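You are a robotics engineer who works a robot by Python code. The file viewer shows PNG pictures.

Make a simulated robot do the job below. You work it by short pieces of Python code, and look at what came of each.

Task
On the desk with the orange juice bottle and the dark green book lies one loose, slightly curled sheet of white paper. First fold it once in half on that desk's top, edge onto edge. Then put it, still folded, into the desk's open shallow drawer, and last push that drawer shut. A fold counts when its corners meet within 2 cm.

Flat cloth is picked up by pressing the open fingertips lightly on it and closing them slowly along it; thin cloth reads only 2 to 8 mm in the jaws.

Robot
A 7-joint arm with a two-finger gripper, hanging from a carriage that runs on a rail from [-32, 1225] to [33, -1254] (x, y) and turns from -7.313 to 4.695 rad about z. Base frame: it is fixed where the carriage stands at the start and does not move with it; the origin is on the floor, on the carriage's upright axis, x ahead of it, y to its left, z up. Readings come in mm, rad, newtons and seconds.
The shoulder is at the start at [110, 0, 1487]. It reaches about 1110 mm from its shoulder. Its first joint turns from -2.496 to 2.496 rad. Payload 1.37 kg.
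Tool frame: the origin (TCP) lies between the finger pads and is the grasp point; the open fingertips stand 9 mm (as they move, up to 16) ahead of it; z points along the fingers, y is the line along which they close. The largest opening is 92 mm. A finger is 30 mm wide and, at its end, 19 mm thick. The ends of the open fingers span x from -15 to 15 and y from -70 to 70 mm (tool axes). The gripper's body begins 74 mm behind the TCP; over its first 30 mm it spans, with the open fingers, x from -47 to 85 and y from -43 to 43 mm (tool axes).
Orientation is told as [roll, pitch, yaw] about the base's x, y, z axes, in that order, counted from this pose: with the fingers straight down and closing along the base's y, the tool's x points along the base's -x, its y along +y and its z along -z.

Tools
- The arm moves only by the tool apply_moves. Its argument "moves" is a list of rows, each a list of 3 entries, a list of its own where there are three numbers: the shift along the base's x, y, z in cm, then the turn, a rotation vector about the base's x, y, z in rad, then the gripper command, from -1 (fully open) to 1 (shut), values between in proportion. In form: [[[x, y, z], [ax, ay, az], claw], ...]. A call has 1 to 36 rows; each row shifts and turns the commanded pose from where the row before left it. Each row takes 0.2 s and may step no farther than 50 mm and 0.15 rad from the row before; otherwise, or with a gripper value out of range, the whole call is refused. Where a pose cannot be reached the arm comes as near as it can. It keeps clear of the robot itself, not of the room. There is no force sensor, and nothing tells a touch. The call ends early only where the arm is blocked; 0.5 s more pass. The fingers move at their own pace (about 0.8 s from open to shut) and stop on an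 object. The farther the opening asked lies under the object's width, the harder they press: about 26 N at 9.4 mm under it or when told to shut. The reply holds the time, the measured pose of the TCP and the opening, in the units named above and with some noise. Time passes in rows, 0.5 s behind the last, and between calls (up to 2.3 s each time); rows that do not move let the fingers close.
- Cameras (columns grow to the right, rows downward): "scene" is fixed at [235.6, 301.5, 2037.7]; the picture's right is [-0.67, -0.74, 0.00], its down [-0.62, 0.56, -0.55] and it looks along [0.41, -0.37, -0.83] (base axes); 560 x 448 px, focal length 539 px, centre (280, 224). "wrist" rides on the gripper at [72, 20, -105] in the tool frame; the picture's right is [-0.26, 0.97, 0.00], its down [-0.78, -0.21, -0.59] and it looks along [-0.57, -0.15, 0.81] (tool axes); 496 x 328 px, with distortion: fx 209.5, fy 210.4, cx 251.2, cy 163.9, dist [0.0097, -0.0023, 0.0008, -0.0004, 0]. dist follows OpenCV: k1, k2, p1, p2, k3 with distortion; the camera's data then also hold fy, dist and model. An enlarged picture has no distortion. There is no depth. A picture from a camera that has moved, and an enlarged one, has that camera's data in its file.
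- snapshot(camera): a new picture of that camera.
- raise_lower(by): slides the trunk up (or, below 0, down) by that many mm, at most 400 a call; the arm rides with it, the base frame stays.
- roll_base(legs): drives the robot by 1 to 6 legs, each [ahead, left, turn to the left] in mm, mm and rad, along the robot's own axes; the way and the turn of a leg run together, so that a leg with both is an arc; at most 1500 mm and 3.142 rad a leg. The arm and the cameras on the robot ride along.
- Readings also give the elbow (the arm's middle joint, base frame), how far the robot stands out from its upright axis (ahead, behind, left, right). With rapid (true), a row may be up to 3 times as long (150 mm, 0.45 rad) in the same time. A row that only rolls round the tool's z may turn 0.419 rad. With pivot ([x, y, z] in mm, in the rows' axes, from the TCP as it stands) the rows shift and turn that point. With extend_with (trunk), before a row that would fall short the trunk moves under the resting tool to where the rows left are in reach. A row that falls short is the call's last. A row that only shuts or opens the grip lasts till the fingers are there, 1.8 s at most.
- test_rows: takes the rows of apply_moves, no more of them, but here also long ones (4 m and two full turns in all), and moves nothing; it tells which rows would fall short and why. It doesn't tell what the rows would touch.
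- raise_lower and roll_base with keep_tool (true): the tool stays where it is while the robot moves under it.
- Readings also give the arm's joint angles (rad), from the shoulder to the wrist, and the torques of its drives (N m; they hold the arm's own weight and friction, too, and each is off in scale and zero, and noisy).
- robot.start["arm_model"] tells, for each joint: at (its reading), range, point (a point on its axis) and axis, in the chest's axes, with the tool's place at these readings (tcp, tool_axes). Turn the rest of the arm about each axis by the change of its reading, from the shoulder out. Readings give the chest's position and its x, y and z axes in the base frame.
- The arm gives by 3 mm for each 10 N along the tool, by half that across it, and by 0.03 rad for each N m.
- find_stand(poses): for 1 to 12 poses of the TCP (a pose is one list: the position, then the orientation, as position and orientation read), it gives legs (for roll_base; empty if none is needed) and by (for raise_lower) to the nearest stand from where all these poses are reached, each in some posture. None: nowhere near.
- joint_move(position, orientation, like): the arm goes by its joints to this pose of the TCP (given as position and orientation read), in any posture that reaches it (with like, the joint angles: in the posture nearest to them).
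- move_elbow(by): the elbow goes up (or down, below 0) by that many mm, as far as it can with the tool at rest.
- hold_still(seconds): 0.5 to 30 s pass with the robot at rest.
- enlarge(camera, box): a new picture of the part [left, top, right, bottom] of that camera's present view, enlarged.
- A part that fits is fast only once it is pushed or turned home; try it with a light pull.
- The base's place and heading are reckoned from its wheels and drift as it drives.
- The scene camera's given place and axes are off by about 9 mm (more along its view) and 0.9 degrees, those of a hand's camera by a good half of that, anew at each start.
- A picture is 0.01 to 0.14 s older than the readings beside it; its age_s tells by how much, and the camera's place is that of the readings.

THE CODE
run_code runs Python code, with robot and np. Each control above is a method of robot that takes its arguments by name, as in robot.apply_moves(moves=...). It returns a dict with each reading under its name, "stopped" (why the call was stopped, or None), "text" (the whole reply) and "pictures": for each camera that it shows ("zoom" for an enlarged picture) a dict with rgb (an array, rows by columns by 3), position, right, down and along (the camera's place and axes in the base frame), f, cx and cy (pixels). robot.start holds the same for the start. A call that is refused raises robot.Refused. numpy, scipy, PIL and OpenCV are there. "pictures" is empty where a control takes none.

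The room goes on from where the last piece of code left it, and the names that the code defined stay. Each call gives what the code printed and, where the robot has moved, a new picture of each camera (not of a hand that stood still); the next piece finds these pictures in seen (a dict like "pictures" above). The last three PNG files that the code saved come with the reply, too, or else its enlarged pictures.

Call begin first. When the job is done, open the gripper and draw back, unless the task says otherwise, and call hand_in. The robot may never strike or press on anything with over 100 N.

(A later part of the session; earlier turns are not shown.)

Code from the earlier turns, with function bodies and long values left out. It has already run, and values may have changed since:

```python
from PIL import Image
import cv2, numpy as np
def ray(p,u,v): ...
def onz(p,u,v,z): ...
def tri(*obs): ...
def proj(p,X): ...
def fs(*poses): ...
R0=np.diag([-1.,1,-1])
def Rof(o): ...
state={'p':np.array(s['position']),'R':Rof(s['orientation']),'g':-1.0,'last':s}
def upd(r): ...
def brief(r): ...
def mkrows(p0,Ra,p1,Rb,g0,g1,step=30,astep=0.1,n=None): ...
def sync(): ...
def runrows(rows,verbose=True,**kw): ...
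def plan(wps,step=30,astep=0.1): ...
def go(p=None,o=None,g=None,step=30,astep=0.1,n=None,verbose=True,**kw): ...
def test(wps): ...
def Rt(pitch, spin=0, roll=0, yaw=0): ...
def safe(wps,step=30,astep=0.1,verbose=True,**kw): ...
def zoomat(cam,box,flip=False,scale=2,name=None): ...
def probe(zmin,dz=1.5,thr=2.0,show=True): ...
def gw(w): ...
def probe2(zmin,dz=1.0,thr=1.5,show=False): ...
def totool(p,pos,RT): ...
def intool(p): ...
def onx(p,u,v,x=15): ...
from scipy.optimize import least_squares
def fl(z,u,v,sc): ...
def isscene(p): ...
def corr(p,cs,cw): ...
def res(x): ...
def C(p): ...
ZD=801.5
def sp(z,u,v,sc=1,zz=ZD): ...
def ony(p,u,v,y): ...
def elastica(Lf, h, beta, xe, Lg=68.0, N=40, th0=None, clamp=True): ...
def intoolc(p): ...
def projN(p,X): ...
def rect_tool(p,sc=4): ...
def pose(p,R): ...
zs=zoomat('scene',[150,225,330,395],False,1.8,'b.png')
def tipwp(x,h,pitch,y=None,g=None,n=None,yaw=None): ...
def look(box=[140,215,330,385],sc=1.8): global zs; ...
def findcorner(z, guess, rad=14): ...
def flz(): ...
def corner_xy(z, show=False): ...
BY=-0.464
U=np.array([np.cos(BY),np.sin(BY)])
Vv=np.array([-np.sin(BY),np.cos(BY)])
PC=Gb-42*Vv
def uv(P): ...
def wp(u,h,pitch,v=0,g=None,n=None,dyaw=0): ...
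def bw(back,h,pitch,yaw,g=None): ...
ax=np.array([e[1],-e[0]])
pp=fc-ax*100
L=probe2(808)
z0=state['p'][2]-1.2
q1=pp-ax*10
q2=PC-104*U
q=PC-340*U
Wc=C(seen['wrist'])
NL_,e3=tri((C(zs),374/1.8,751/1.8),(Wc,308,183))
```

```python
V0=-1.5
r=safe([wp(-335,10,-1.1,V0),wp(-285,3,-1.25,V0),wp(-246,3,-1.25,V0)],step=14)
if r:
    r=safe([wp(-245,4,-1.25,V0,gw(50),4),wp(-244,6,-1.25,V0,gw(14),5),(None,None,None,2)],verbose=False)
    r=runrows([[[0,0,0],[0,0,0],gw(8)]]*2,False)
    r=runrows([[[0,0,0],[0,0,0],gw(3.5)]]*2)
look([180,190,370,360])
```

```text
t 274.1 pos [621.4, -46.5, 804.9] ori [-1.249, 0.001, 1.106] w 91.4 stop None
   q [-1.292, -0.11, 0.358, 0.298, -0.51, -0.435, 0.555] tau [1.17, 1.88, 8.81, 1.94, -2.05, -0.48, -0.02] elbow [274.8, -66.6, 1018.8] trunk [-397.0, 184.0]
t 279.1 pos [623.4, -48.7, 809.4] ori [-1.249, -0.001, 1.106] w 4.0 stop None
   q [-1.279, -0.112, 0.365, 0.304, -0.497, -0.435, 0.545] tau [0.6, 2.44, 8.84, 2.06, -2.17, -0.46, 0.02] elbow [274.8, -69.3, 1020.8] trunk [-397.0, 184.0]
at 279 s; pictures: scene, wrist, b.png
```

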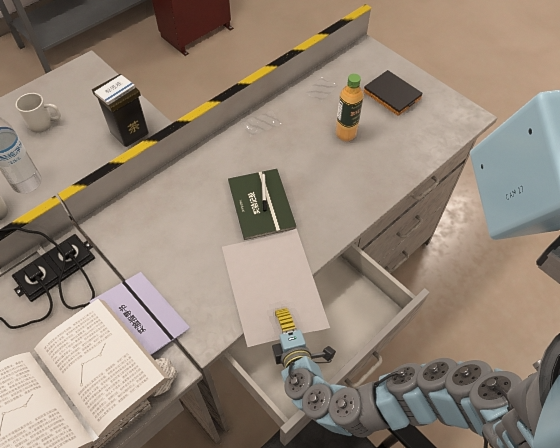

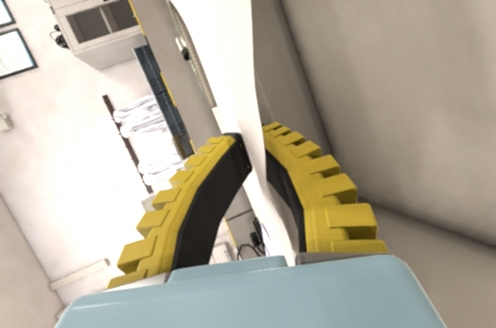

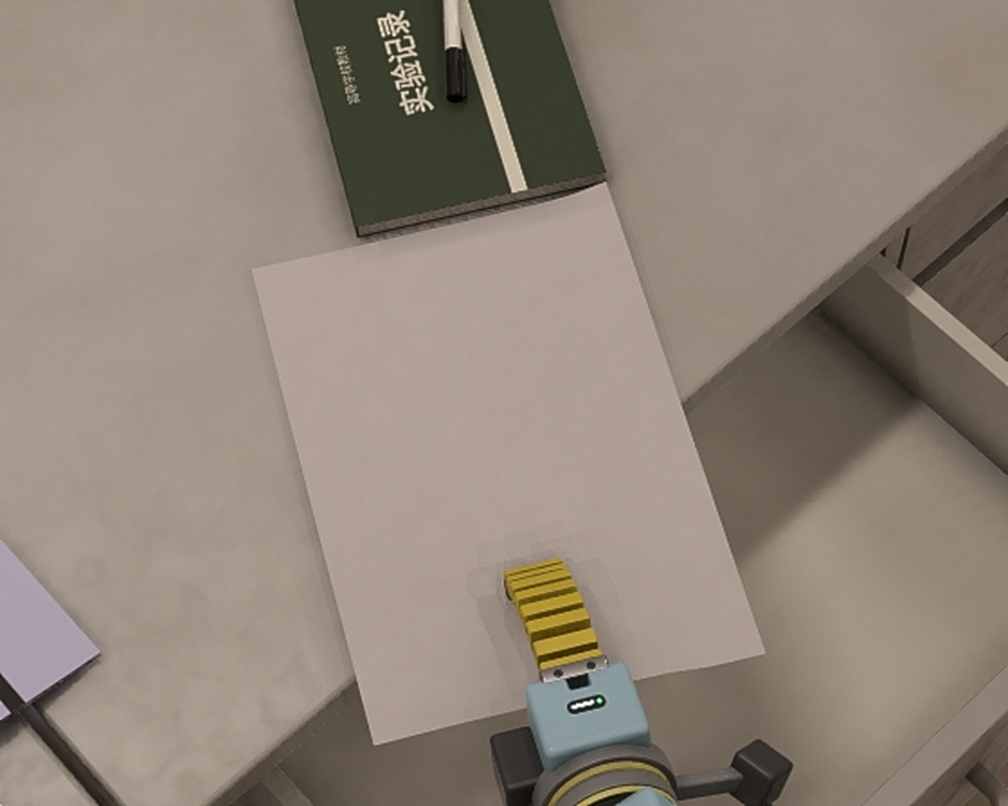

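```python
r=safe([wp(-238,25,-0.9,V0),wp(-232,40,-0.6,V0),wp(-224,52,-0.3,V0),wp(-213,64,0,V0),wp(-198,78,0.25,V0)],step=8,astep=0.06)
look([180,190,370,360])
for x in (800,810,820,830): print(x,fs(pose([x,-135,860],Rt(0,np.pi/2,yaw=BY))))
```

```text
t 285.3 pos [671.2, -71.0, 885.0] ori [0.249, -0.002, 1.112] w 4.0 stop None
   q [-0.4, 0.325, 0.358, 0.089, 0.429, -0.567, -1.374] tau [0.31, 13.45, 5.52, 4.29, -0.01, -0.17, 0.07] elbow [519.8, -44.9, 1214.6] trunk [-397.0, 184.0]
800 ([], -400.0)
810 ([[0.7, -18.2, 0.0]], -400.0)
820 ([[1.5, -49.4, 0.0]], -400.0)
830 ([[1.5, -49.4, 0.0]], -400.0)
at 285 s; pictures: scene, wrist, b.png
```

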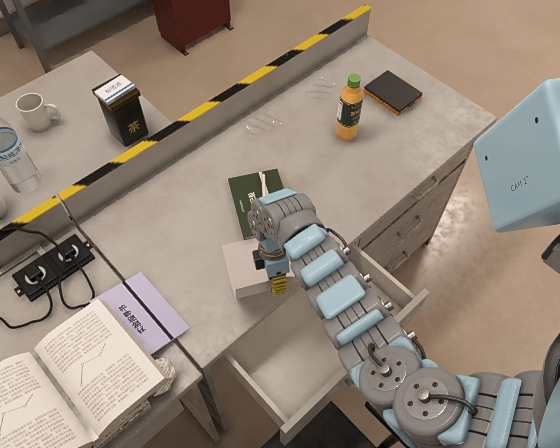

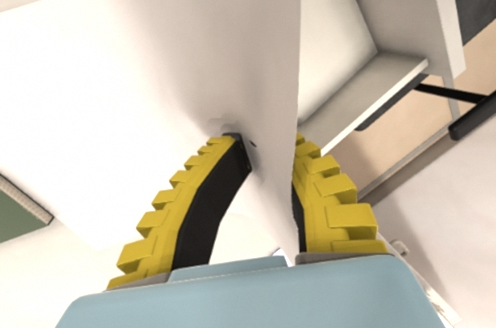

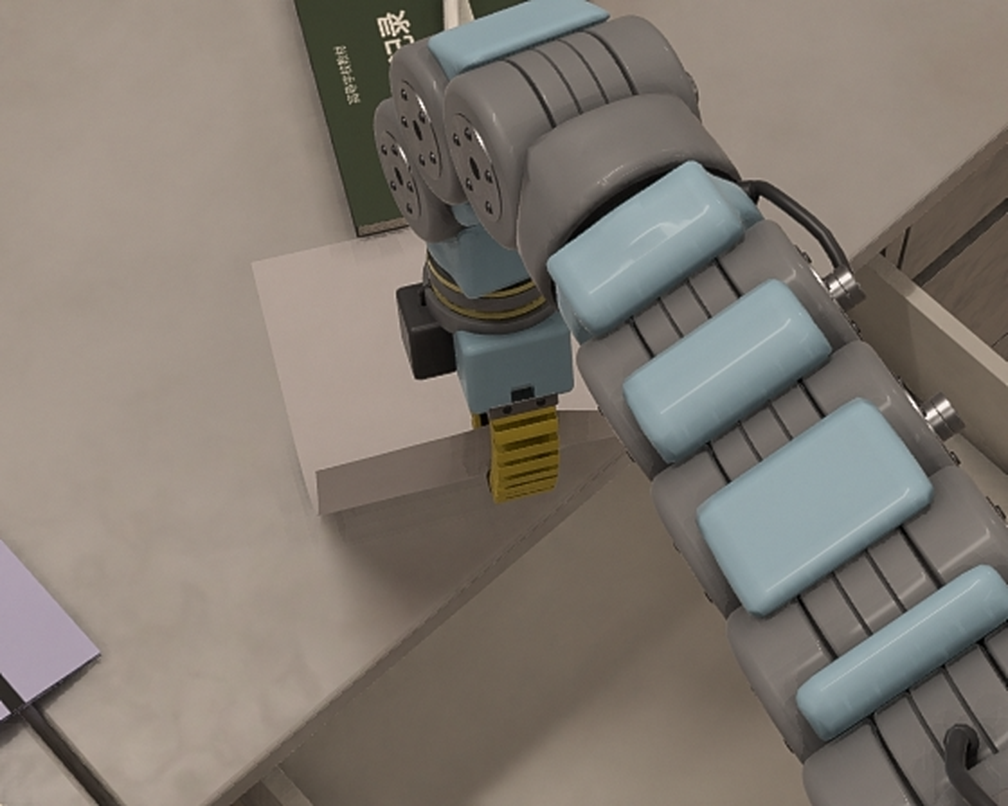

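```python
r=upd(robot.roll_base(legs=[[3.4,-130,0]],keep_tool=True));sync()
r=upd(robot.raise_lower(by=-140,keep_tool=True));brief(r);sync()
arc=[wp(-180,92,0.3,V0),wp(-160,102,0.33,V0),wp(-140,105,0.33,V0),wp(-115,102,0.28,V0),wp(-90,92,0.2,V0),wp(-65,75,0.1,V0)]
print(test(arc))
r=safe(arc[:2],step=6,astep=0.05)
look([190,190,350,335])
```

```text
t 291.2 pos [671.1, -72.0, 887.5] ori [0.246, -0.002, 1.111] w 4.0 stop None
   q [-0.922, 0.302, 0.62, 0.147, 0.768, -0.688, -1.1] tau [1.35, 9.88, 7.8, 4.11, 0.2, -0.19, 0.07] elbow [502.9, -100.9, 1147.3] trunk [-268.0, 313.0]
every row is in reach
t 293.3 pos [703.0, -90.1, 905.3] ori [0.327, 0.002, 1.107] w 4.0 stop None
   q [-0.665, 0.433, 0.447, 0.066, 0.305, -0.66, -1.274] tau [0.26, 13.93, 1.61, 5.16, 0.37, -0.1, 0.01] elbow [556.9, -91.7, 1193.9] trunk [-268.0, 313.0]
at 293 s; pictures: scene, wrist, b.png
```

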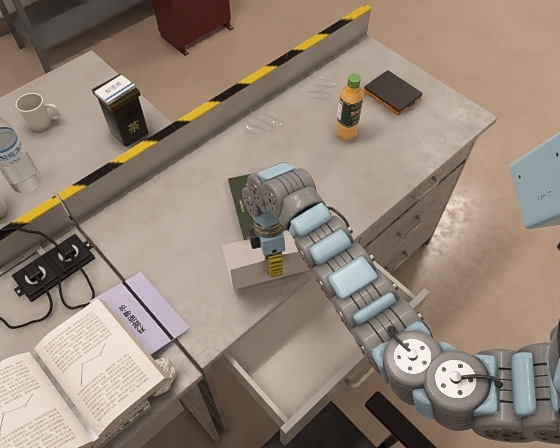

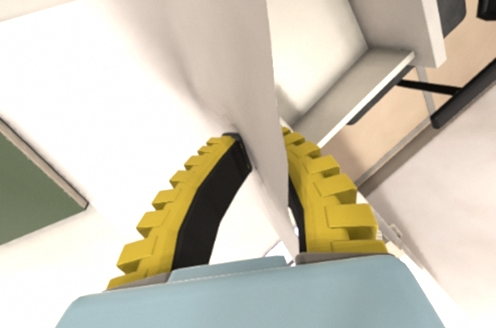

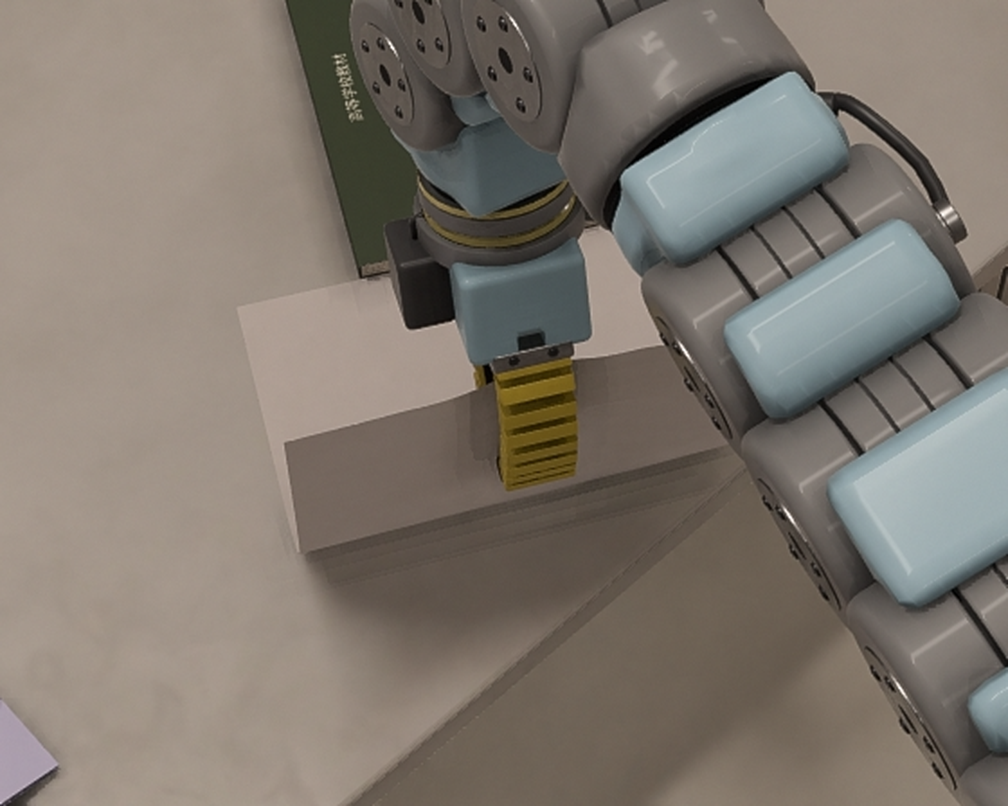

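```python
r=safe(arc[2:4],step=7,astep=0.05)
look([190,190,350,335])
```

```text
t 295.4 pos [743.9, -110.6, 907.7] ori [0.282, 0.001, 1.108] w 4.0 stop None
   q [-0.386, 0.536, 0.279, -0.047, 0.061, -0.56, -1.278] tau [1.02, 15.37, -0.8, 4.4, 0.35, -0.19, 0.01] elbow [602.1, -112.5, 1240.2] trunk [-273.0, 308.0]
at 296 s; pictures: scene, wrist, b.png
```

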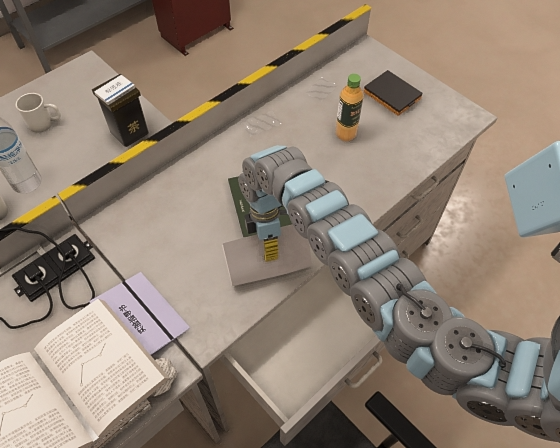

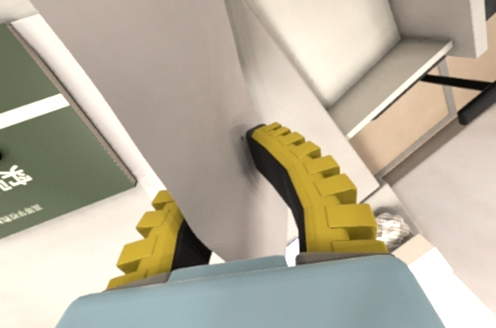

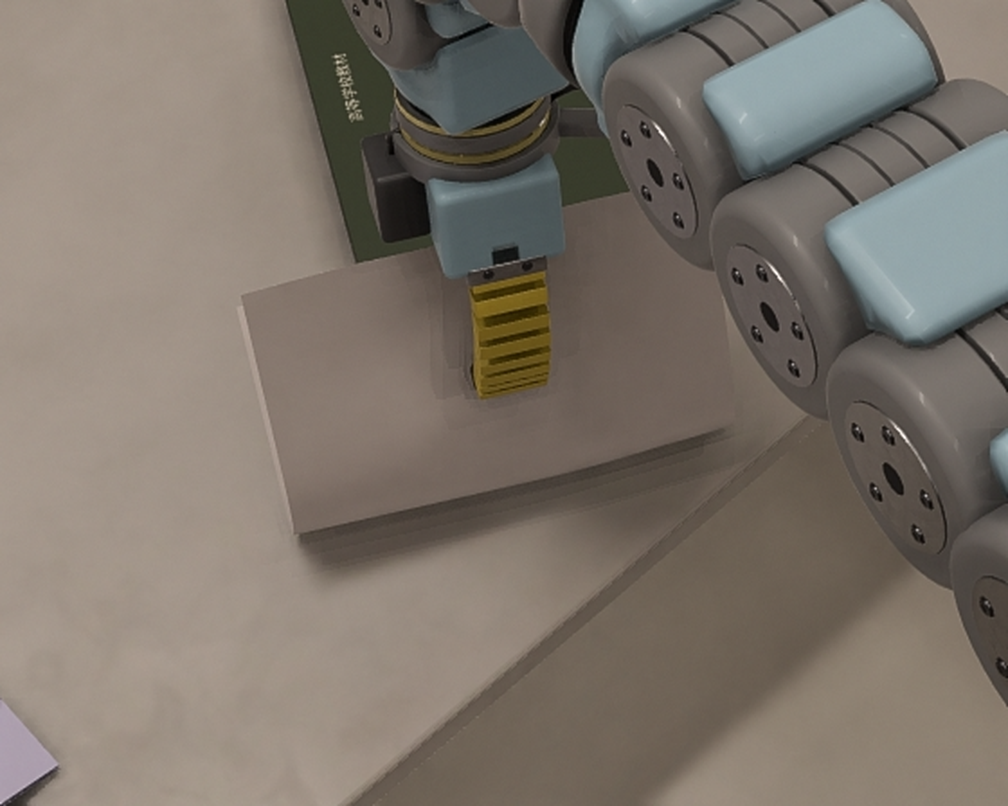

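```python
r=safe([wp(-90,92,0.2,V0),wp(-66,70,0.08,V0)],step=6,astep=0.05)
look([190,190,350,335])
Zb=zoomat('wrist',[0,0,496,328],False,2,'a.png')
```

```text
t 298.3 pos [787.8, -130.3, 874.5] ori [0.082, -0.002, 1.105] w 4.0 stop None
   q [-0.396, 0.499, 0.276, -0.021, 0.065, -0.501, -1.267] tau [0.32, 15.36, 0.25, 5.18, 0.02, -0.17, -0.02] elbow [594.1, -110.9, 1210.9] trunk [-265.0, 316.0]
at 298 s; pictures: scene, wrist, b.png, a.png
```

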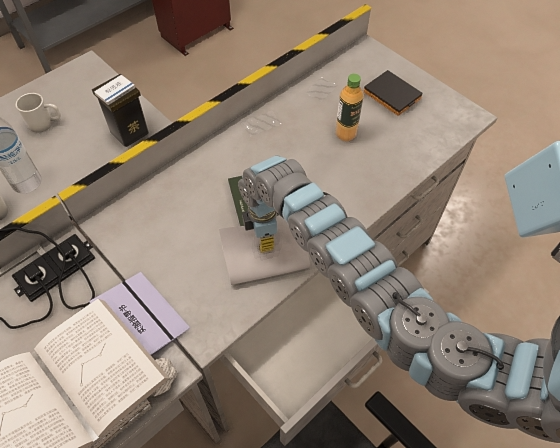

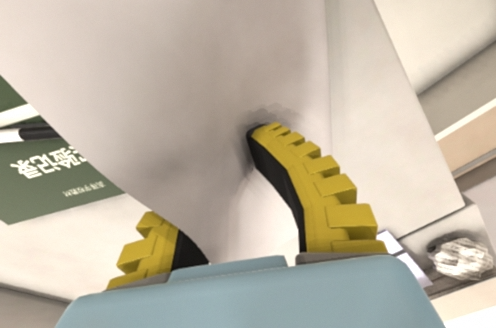

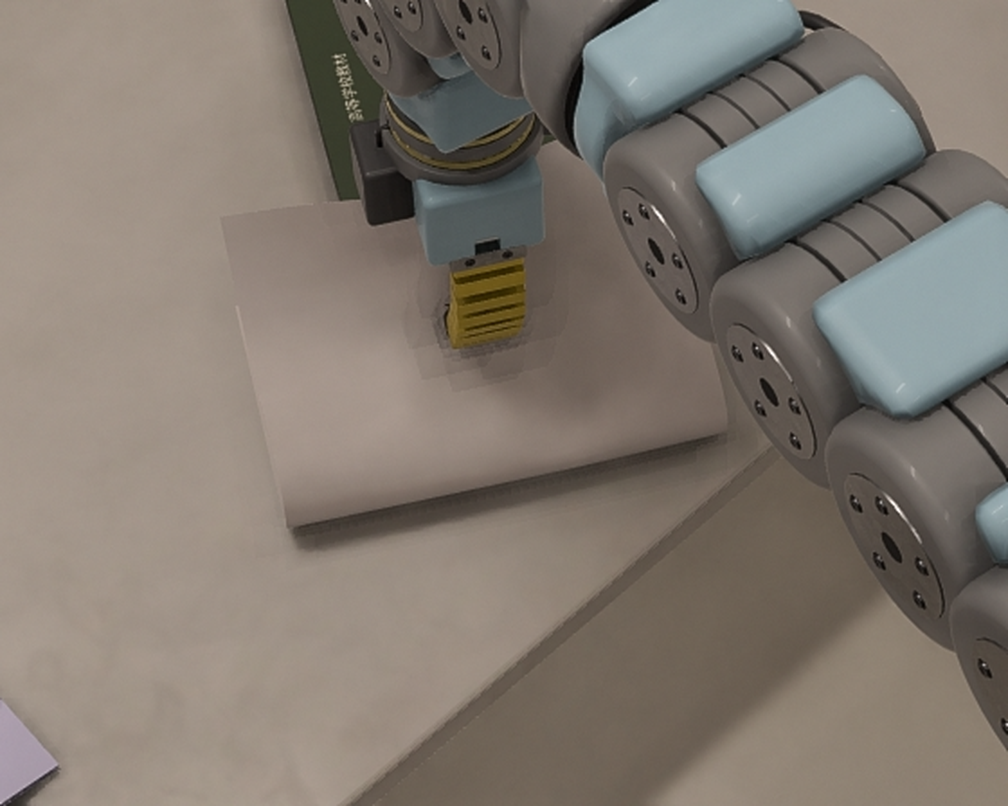

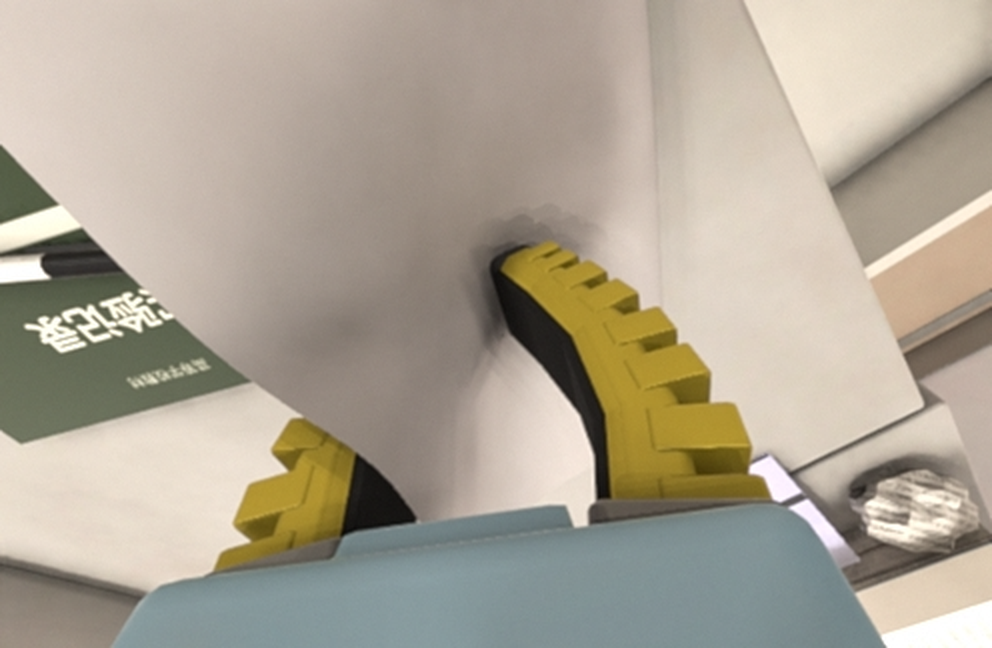

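```python
WS=[0,12,25,50,72,92];CC=[7,13.5,20,33,45.5,58];ZT=[11.3,13.2,14.5,15.5,13,9.2]
def tipc(w,side): return np.array([0,side*np.interp(w,WS,CC),np.interp(w,WS,ZT)-6])
def fwp(side,u,h,pitch,w,v=None,n=None,dyaw=0,roll=0):
    # side +1: near finger N (toward the fold), -1: far finger F; its tip's lowest point is put at (u,v,h)
    v=V0 if v is None else v
    R=Rt(pitch,np.pi/2,yaw=BY+dyaw,roll=roll);q=PC+u*U+v*Vv
    off=R.as_matrix()@R0@tipc(w,side)
    return (np.array([q[0],q[1],ZD+h+6])-off,R,gw(w),n)
def tips(r=None):
    r=r or state['last'];M=Rof(r['orientation']).as_matrix()@R0;o={}
    for nm,sd in (('N',1),('F',-1)):
        P=np.array(r['position'])+M@tipc(max(r['width']-0.8,0),sd);o[nm]=np.r_[uv(P),P[2]-6-ZD]
    return o
print(tips())
ws=[fwp(1,-73,62,0.05,9,n=2),fwp(1,-73,61,0.02,15,n=2),fwp(1,-73,60,0,22,n=2),fwp(1,-73,59,-0.03,30,n=2),fwp(1,-73,58,-0.06,38,n=2),fwp(1,-73,58,-0.09,46,n=2)]
r=safe(ws);print(tips())
look([190,190,350,335])
Zb=zoomat('wrist',[0,0,496,328],False,2,'a.png')
```

```text
{'N': array([-74.4,  -0. ,  61.9]), 'F': array([-57. ,  -0.1,  60.5])}
t 301.2 pos [806.4, -139.2, 875.3] ori [-0.086, 0.001, 1.104] w 46.4 stop None
   q [-0.564, 0.515, 0.379, -0.051, -0.005, -0.422, -1.295] tau [0.64, 14.53, 0.88, 5.49, -0.17, 0.12, 0.04] elbow [582.5, -89.2, 1216.2] trunk [-257.0, 324.0]
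{'N': array([-74.4,   0.4,  55.9]), 'F': array([-13.2,   0.2,  61.1])}
at 301 s; pictures: scene, wrist, b.png, a.png
```

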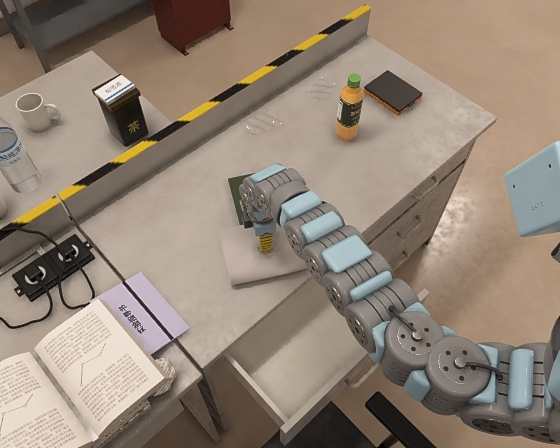

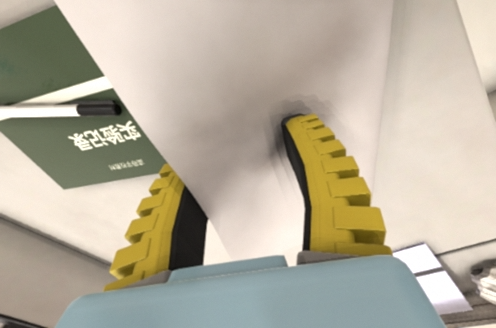

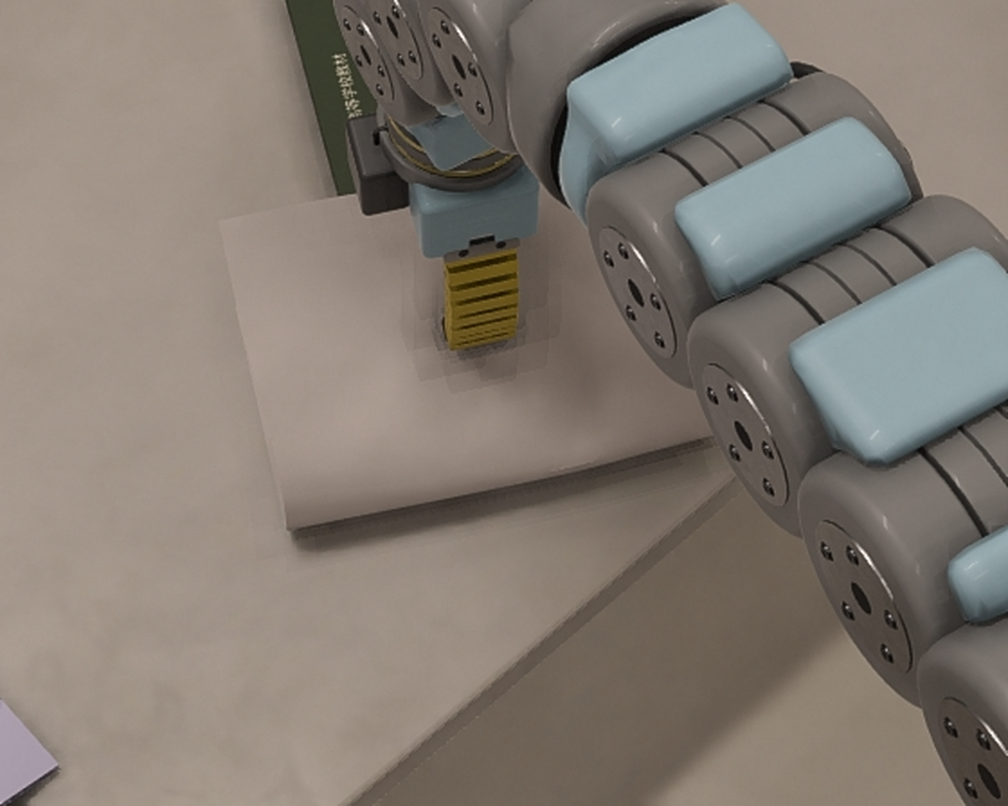

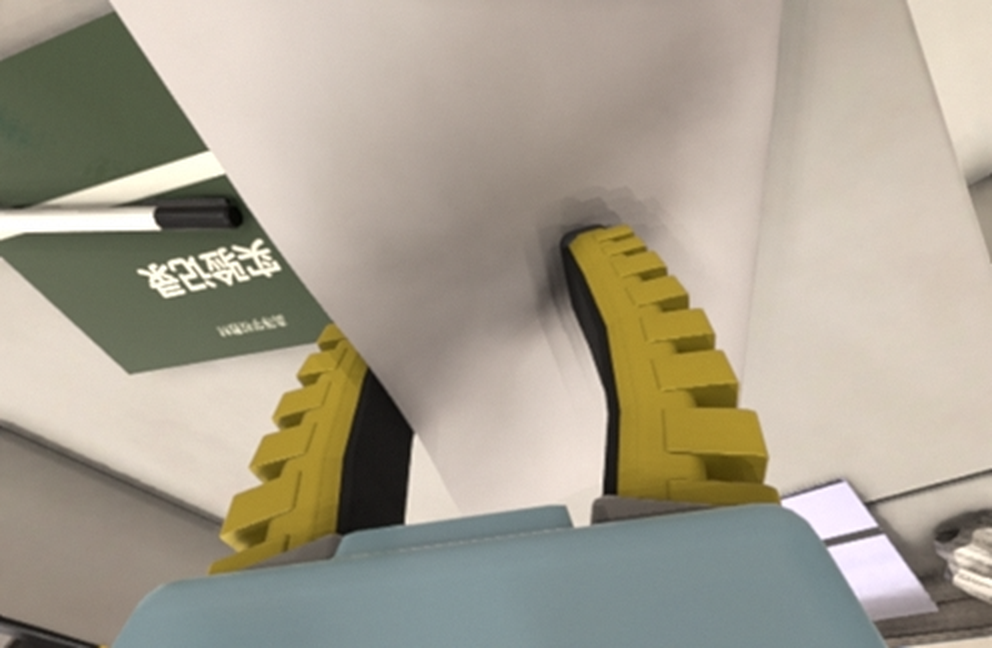

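```python
r=upd(robot.move_elbow(by=-90));brief(r);sync();state['g']=gw(46)
ws=[fwp(1,-73,58,-0.12,55,n=2),fwp(1,-73,58,-0.16,64,n=2),fwp(1,-73,58,-0.2,73,n=2),fwp(1,-73,58,-0.23,82,n=2),fwp(1,-73,58,-0.26,92,n=2)]
print(test(ws+[fwp(1,-73,0,-0.26,92)]))
r=safe(ws);print(tips())
look([190,190,350,335])
Zb=zoomat('wrist',[0,0,496,328],False,2,'a.png')
```

```text
t 303.2 pos [807.8, -140.1, 875.5] ori [-0.088, 0.003, 1.104] w 46.4 stop None
   q [-0.363, 0.368, 0.257, 0.175, 0.192, -0.59, -1.154] tau [0.84, 15.5, 3.69, 5.71, -0.11, 0.08, -0.01] elbow [558.7, -119.7, 1130.5] trunk [-257.0, 324.0]
every row is in reach
t 305.8 pos [828.8, -152.2, 884.2] ori [-0.256, -0.002, 1.104] w 92.1 stop None
   q [-0.379, 0.335, 0.271, 0.218, 0.182, -0.567, -1.115] tau [0.69, 14.5, 3.98, 5.01, -0.44, 0.31, 0.05] elbow [544.5, -120.7, 1104.0] trunk [-257.0, 324.0]
{'N': array([-73.6,  -1.1,  58.9]), 'F': array([37.8, -1.5, 88.1])}
at 306 s; pictures: scene, wrist, b.png, a.png
```

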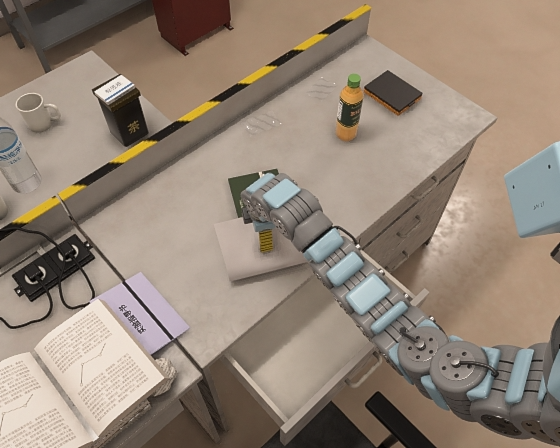

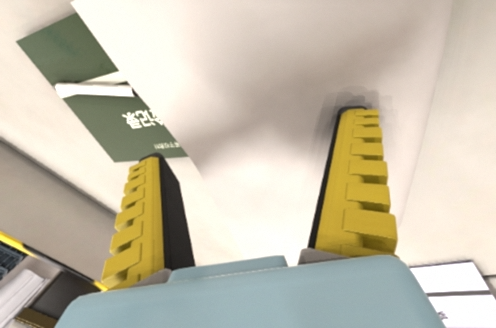

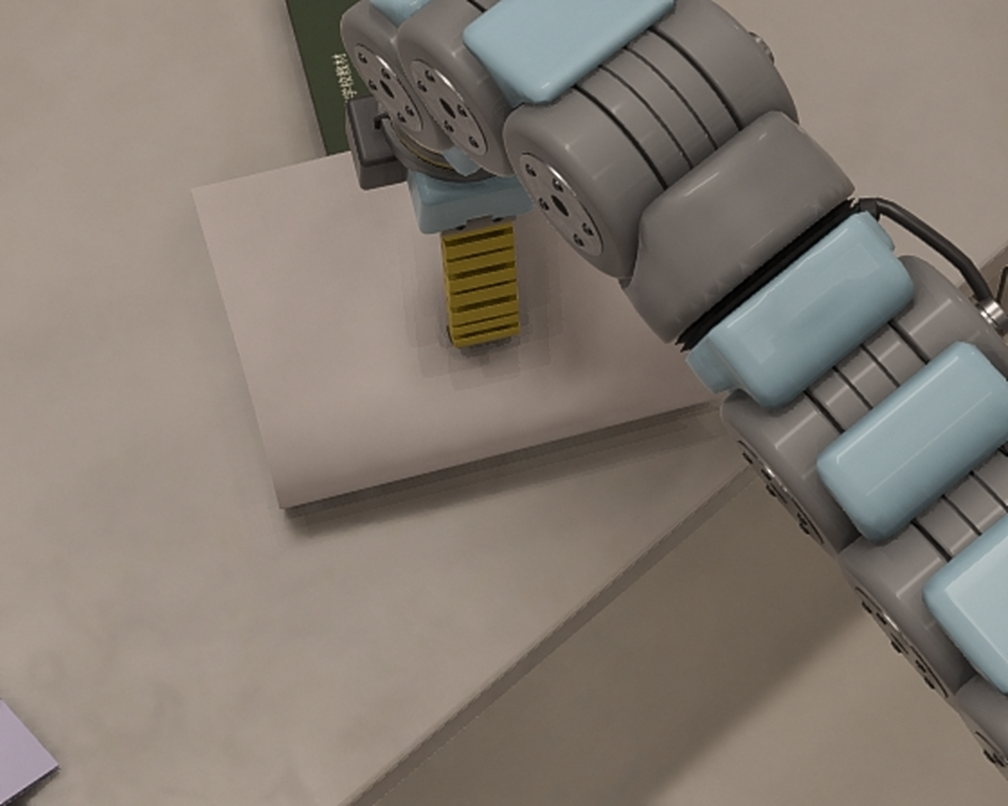

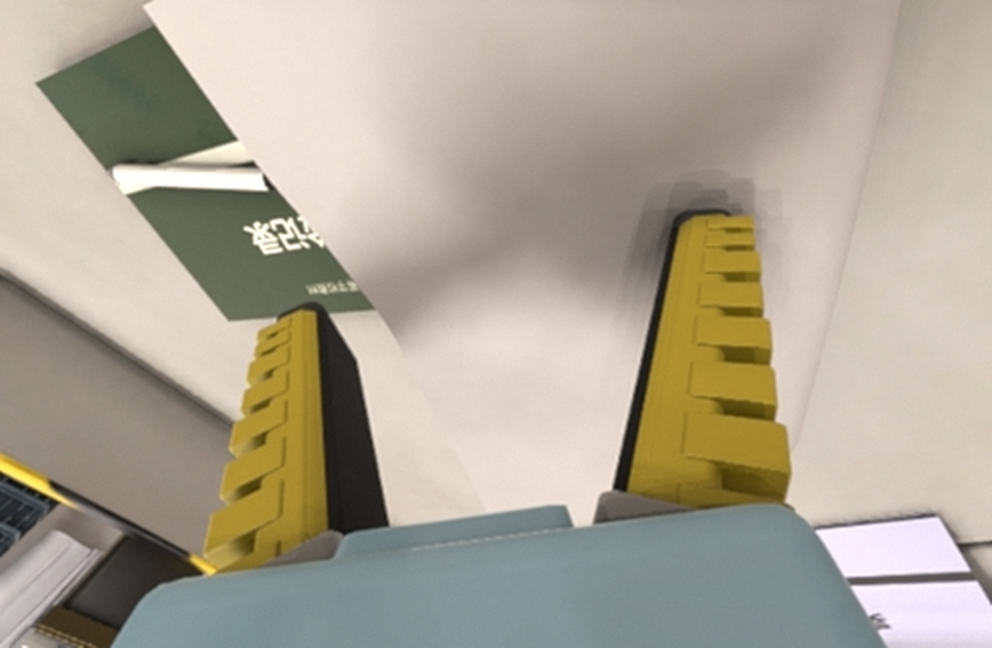

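```python
def uvh(P): return np.r_[uv(P),P[2]-ZD]
def plane_from_line(p,a,b):
    o,d1=ray(p,*a);_,d2=ray(p,*b);n=np.cross(d1,d2);return o,n/np.linalg.norm(n)
def hit(p,px,pl):
    o,d=ray(p,*px);o2,n=pl;return o+d*((o2-o)@n)/(d@n)
pl=plane_from_line(C(Zb),(372/2,308/2),(485/2,510/2))
print('left corner',uvh(hit(C(zs),(192/1.8,189/1.8),pl)),'edge pt',uvh(hit(C(zs),(345/1.8,152/1.8),pl)))
for h in (30,45,60,75):
    print(h,'L',uvh(sp(zs,192,189,1.8,ZD+h)),'R',uvh(sp(Zb,144,6,2,ZD+h)),'mid',uvh(sp(Zb,372,308,2,ZD+h)))
```

```text
left corner [  2.2 114.  103.6] edge pt [ 7.  42.  99.4]
30 L [ 51.2 112.1  30. ] R [  98.3 -105.7   30. ] mid [72.4 29.3 30. ]
45 L [ 41.2 112.5  45. ] R [  81.7 -102.1   45. ] mid [58.4 19.3 45. ]
60 L [ 31.2 112.9  60. ] R [ 65.1 -98.4  60. ] mid [44.5  9.3 60. ]
75 L [ 21.2 113.3  75. ] R [ 48.6 -94.8  75. ] mid [30.5 -0.8 75. ]
at 306 s; pictures: none, as the robot has not moved
```

```python
def fitedge(Lobs,Robs,lines,x0):
    def res(x):
        A,B=x[:3],x[3:];r=[(np.linalg.norm(A-B)-208.5)/1.5]
        for P,ob in((A,Lobs),(B,Robs)):
            for p,px in ob:
                o,d=ray(p,*px);r+=list(np.cross(P-o,d)/1.0)
        for p,px in lines:
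            o,d=ray(p,*px);n=np.cross(d,B-A);n/=np.linalg.norm(n);r.append((A-o)@n/2.5)
        return r
    so=least_squares(res,x0);return so.x[:3],so.x[3:],np.round(so.fun,1)
def W(u,v,h): q=PC+u*U+v*Vv;return np.array([q[0],q[1],ZD+h])
A,B,f=fitedge([(C(zs),(192/1.8,189/1.8))],[(C(Zb),(72,3))],[(C(zs),(345/1.8,152/1.8)),(C(Zb),(122.5,75)),(C(Zb),(186,154)),(C(Zb),(242.5,255))],np.r_[W(20,105,80),W(20,-105,80)])
print(uvh(A),uvh(B),f)
for dd in (75,90,105,120):
    th=elastica(297-dd,59,1.0,-73,N=30)['th'];e=elastica(297-dd,59,1.0,-73,N=30,th0=th,clamp=False)
    a=-e['th'][0];F=np.array([-e['H'],-(e['V']-(297-dd))]);t=np.array([np.cos(e['th'][0]),np.sin(e['th'][0])]);n=np.array([t[1],-t[0]])
    px=np.array([proj(C(zs),W(-73-x,104,z)) for x,z in zip(e['x'],e['z'])])*1.8
    print(dd,'slope',round(np.degrees(a)),'edge',round(-73+dd*np.cos(a)),round(59+dd*np.sin(a)),'sil',px[px[:,1].argmax()],'mu',round(e['H']/e['V'],2),'t/n',round(F@t/(F@n),2))
```

```text
[  6.3 114.   96.3] [ 33.6 -91.9  87.6] [-0.4 -0.4 -0.5 -0.1 -0.2 -0.7  0.3 -1.6  0.  -2.1  0.3]
75 slope -3 edge 2 55 sil [287.6 521. ] mu 0.06 t/n -0.2
90 slope 2 edge 17 62 sil [284.7 508. ] mu 0.08 t/n -0.13
105 slope 9 edge 31 75 sil [281.5 495.4] mu 0.11 t/n -0.04
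120 slope 17 edge 42 94 sil [278.2 481.8] mu 0.16 t/n 0.05
at 306 s; pictures: none, as the robot has not moved
```

```python
r=safe([fwp(1,-88,43,-0.26,92,v=-4)],step=4);print(tips())
look([200,200,330,304])
Zb=zoomat('wrist',[0,0,496,328],False,2,'a.png')
```

```text
t 307.7 pos [814.6, -149.2, 868.4] ori [-0.256, -0.001, 1.104] w 92.1 stop None
   q [-0.368, 0.307, 0.267, 0.246, 0.209, -0.576, -1.08] tau [0.89, 15.45, 3.92, 4.84, -0.26, 0.46, 0.03] elbow [531.8, -125.6, 1086.1] trunk [-257.0, 324.0]
{'N': array([-87.6,  -4.8,  43.1]), 'F': array([23.8, -5.2, 72.3])}
at 308 s; pictures: scene, wrist, b.png, a.png
```

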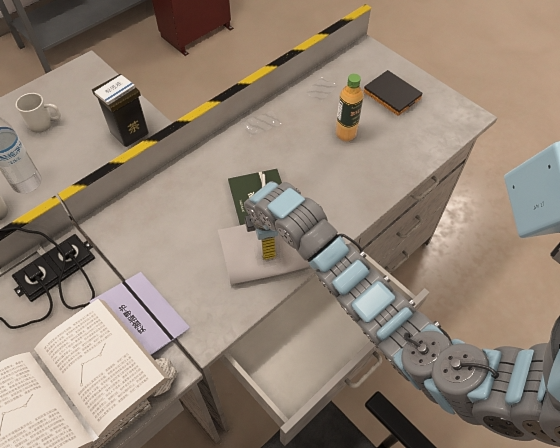

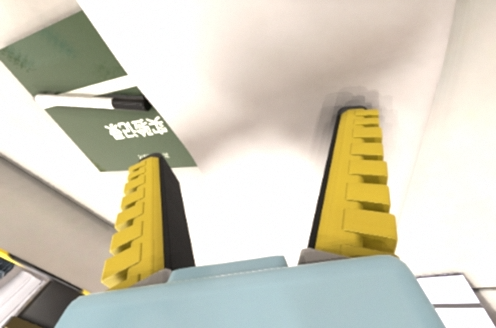

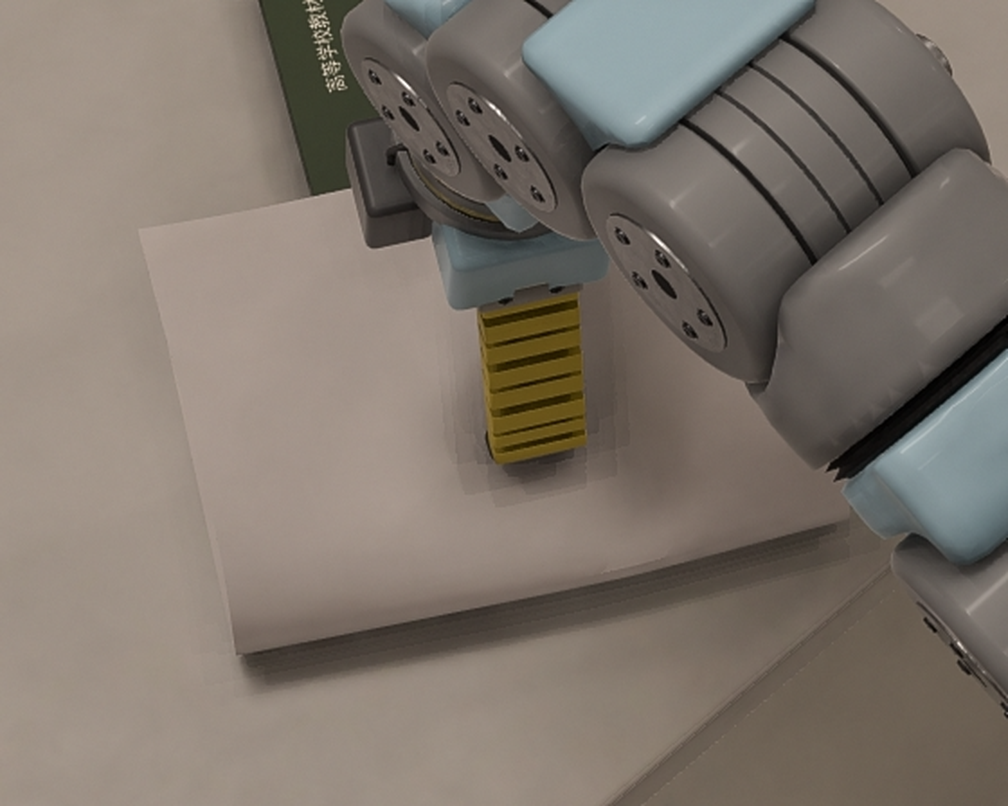

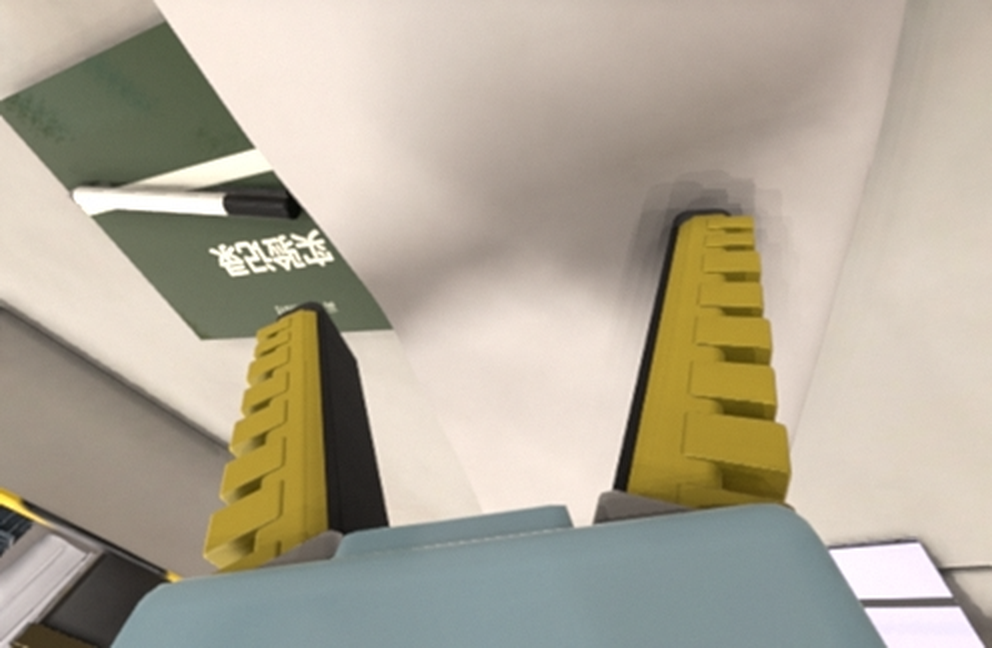

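```python
for h in (30,45,60,75,90):
    print(h,'L',uvh(sp(zs,138,229,1.8,ZD+h)),'w1',uvh(sp(Zb,155,2,2,ZD+h)),'w2',uvh(sp(Zb,390,328,2,ZD+h)),'w3',uvh(sp(Zb,482,508,2,ZD+h)))
for h in (15,25): print('silL',uvh(sp(zs,237,655,1.8,ZD+h)),'silR',uvh(sp(zs,836,523,1.8,ZD+h)), 'wrist sil',uvh(sp(Zb,905,3,2,ZD+h)),uvh(sp(Zb,800,440,2,ZD+h)))
for dd in (80,90,100,110):
    th=elastica(297-dd,43,1.0,-88,N=30)['th'];e=elastica(297-dd,43,1.0,-88,N=30,th0=th,clamp=False)
    a=-e['th'][0]
    px=np.array([proj(C(zs),W(-88-x,104,z)) for x,z in zip(e['x'],e['z'])])*1.8
    print(dd,'slope',round(np.degrees(a)),'sil',px[px[:,1].argmax()],'mu',round(e['H']/e['V'],2))
print(proj(C(zs),W(0,104,0))*1.8)
```

```text
30 L [ 31.2 105.4  30. ] w1 [  63.6 -106.9   30. ] w2 [41.2 25.8 30. ] w3 [ 44.  188.5  30. ]
45 L [ 21.4 105.9  45. ] w1 [  47.5 -103.4   45. ] w2 [27.7 14.4 45. ] w3 [ 30.2 158.6  45. ]
60 L [ 11.7 106.3  60. ] w1 [ 31.5 -99.8  60. ] w2 [14.1  2.9 60. ] w3 [ 16.3 128.7  60. ]
75 L [  1.9 106.8  75. ] w1 [ 15.4 -96.2  75. ] w2 [ 0.6 -8.6 75. ] w3 [ 2.4 98.8 75. ]
90 L [ -7.8 107.3  90. ] w1 [ -0.7 -92.7  90. ] w2 [-13. -20.  90.] w3 [-11.4  68.9  90. ]
silL [-129.7  105.7   15. ] silR [-132.5  -97.6   15. ] wrist sil [-137.3  -52.7   15. ] [-137.6  117.3   15. ]
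silL [-134.8  106.    25. ] silR [-137.6  -95.7   25. ] wrist sil [-133.3  -54.3   25. ] [-133.6  104.2   25. ]
80 slope -15 sil [247.2 674.9] mu -0.03
90 slope -11 sil [244.5 664.6] mu -0.01
100 slope -6 sil [241.6 653.3] mu 0.0
110 slope -1 sil [239.2 642. ] mu 0.03
[167.8 348. ]
at 308 s; pictures: none, as the robot has not moved
```

```python
def lz(): return robot.enlarge(camera='scene',box=[205,218,298,292])['pictures']['zoom']
def mark(z,pts,k=2.5,off=100):
    im=np.clip((z['rgb'].astype(float)-off)*k,0,255).astype(np.uint8).copy()
    for P in pts:
        c=proj(C(z),P);cv2.drawMarker(im,(int(round(c[0])),int(round(c[1]))),(0,0,255),cv2.MARKER_CROSS,9,1)
    return im
fr=[]
for h in (36,28):
    r=safe([fwp(1,-92,h,-0.26,92,v=-8)],step=4,verbose=False);print(tips());fr.append(lz())
Image.fromarray(np.hstack([mark(f,[W(0,112,0)])[:,:330] for f in fr])).resize((1320,896),Image.LANCZOS).save('a.png')
```

```text
{'N': array([-93.1,  -8.2,  35.4]), 'F': array([18.3, -8.6, 64.6])}
{'N': array([-91.9,  -8.1,  27.6]), 'F': array([19.5, -8.4, 56.8])}
at 310 s; pictures: scene, wrist, a.png
```

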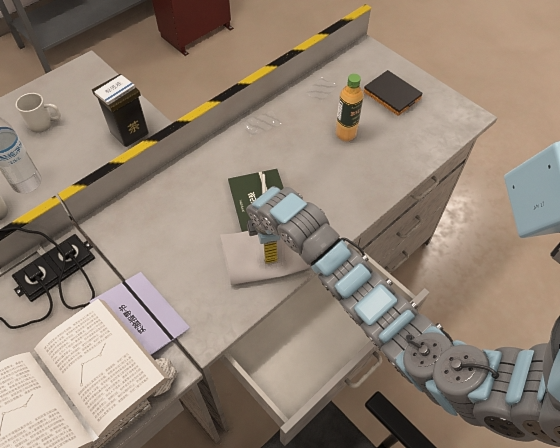

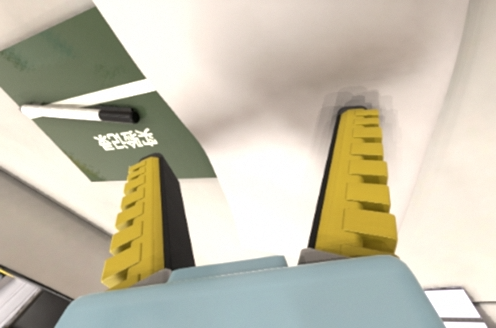

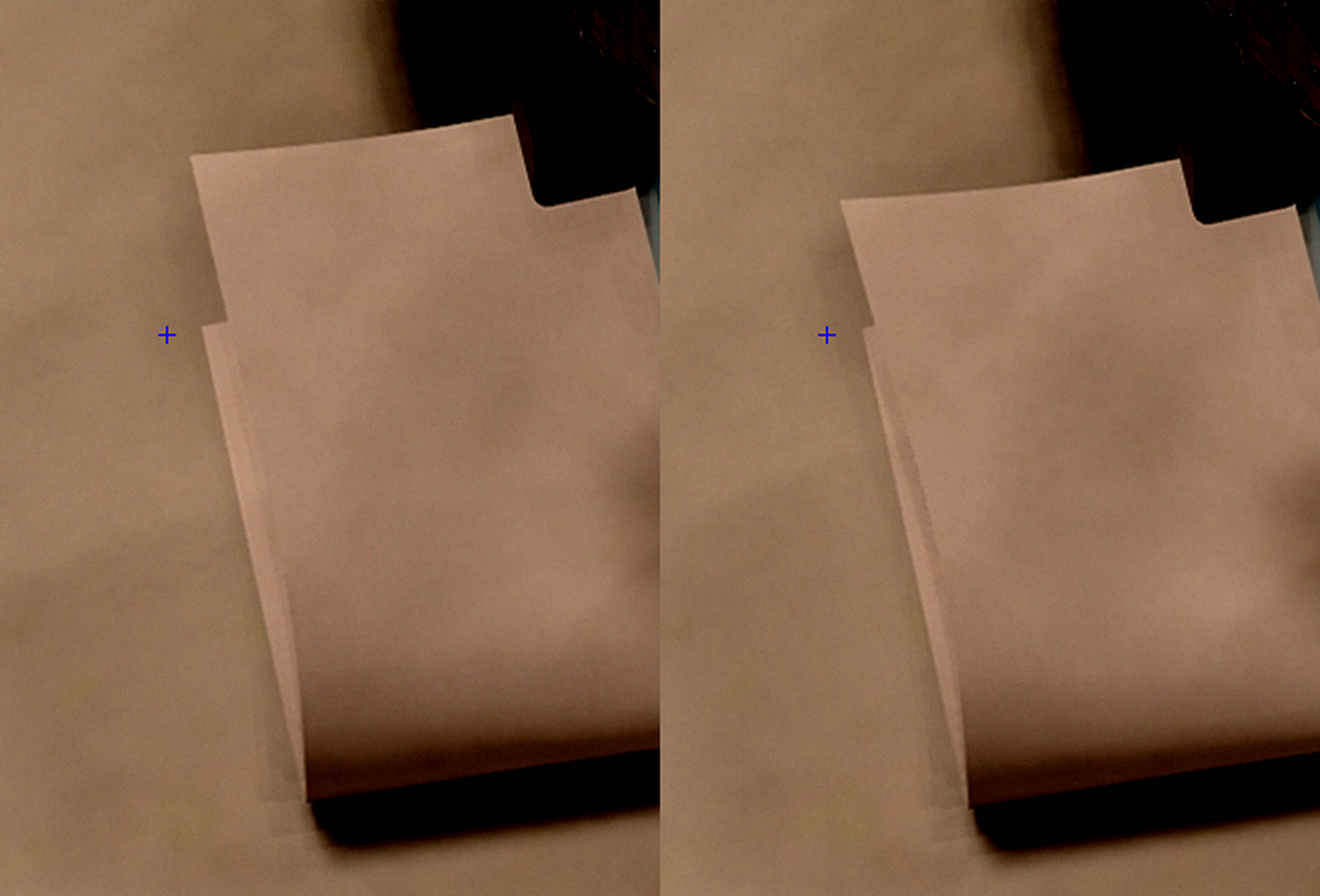

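```python
fr=[]
for h in (20,12):
    r=safe([fwp(1,-92,h,-0.26,92,v=-7)],step=4,verbose=False);print(tips());fr.append(lz())
Image.fromarray(np.hstack([mark(f,[W(0,112,0)])[:,:330] for f in fr])).resize((1320,896),Image.LANCZOS).save('a.png')
Zb=zoomat('wrist',[0,0,496,328],False,2,'b.png')
```

```text
{'N': array([-91.7,  -6.9,  20.3]), 'F': array([19.6, -7.2, 49.5])}
{'N': array([-93.3,  -7.2,  11.9]), 'F': array([18. , -7.6, 41.1])}
at 312 s; pictures: scene, wrist, a.png, b.png
```

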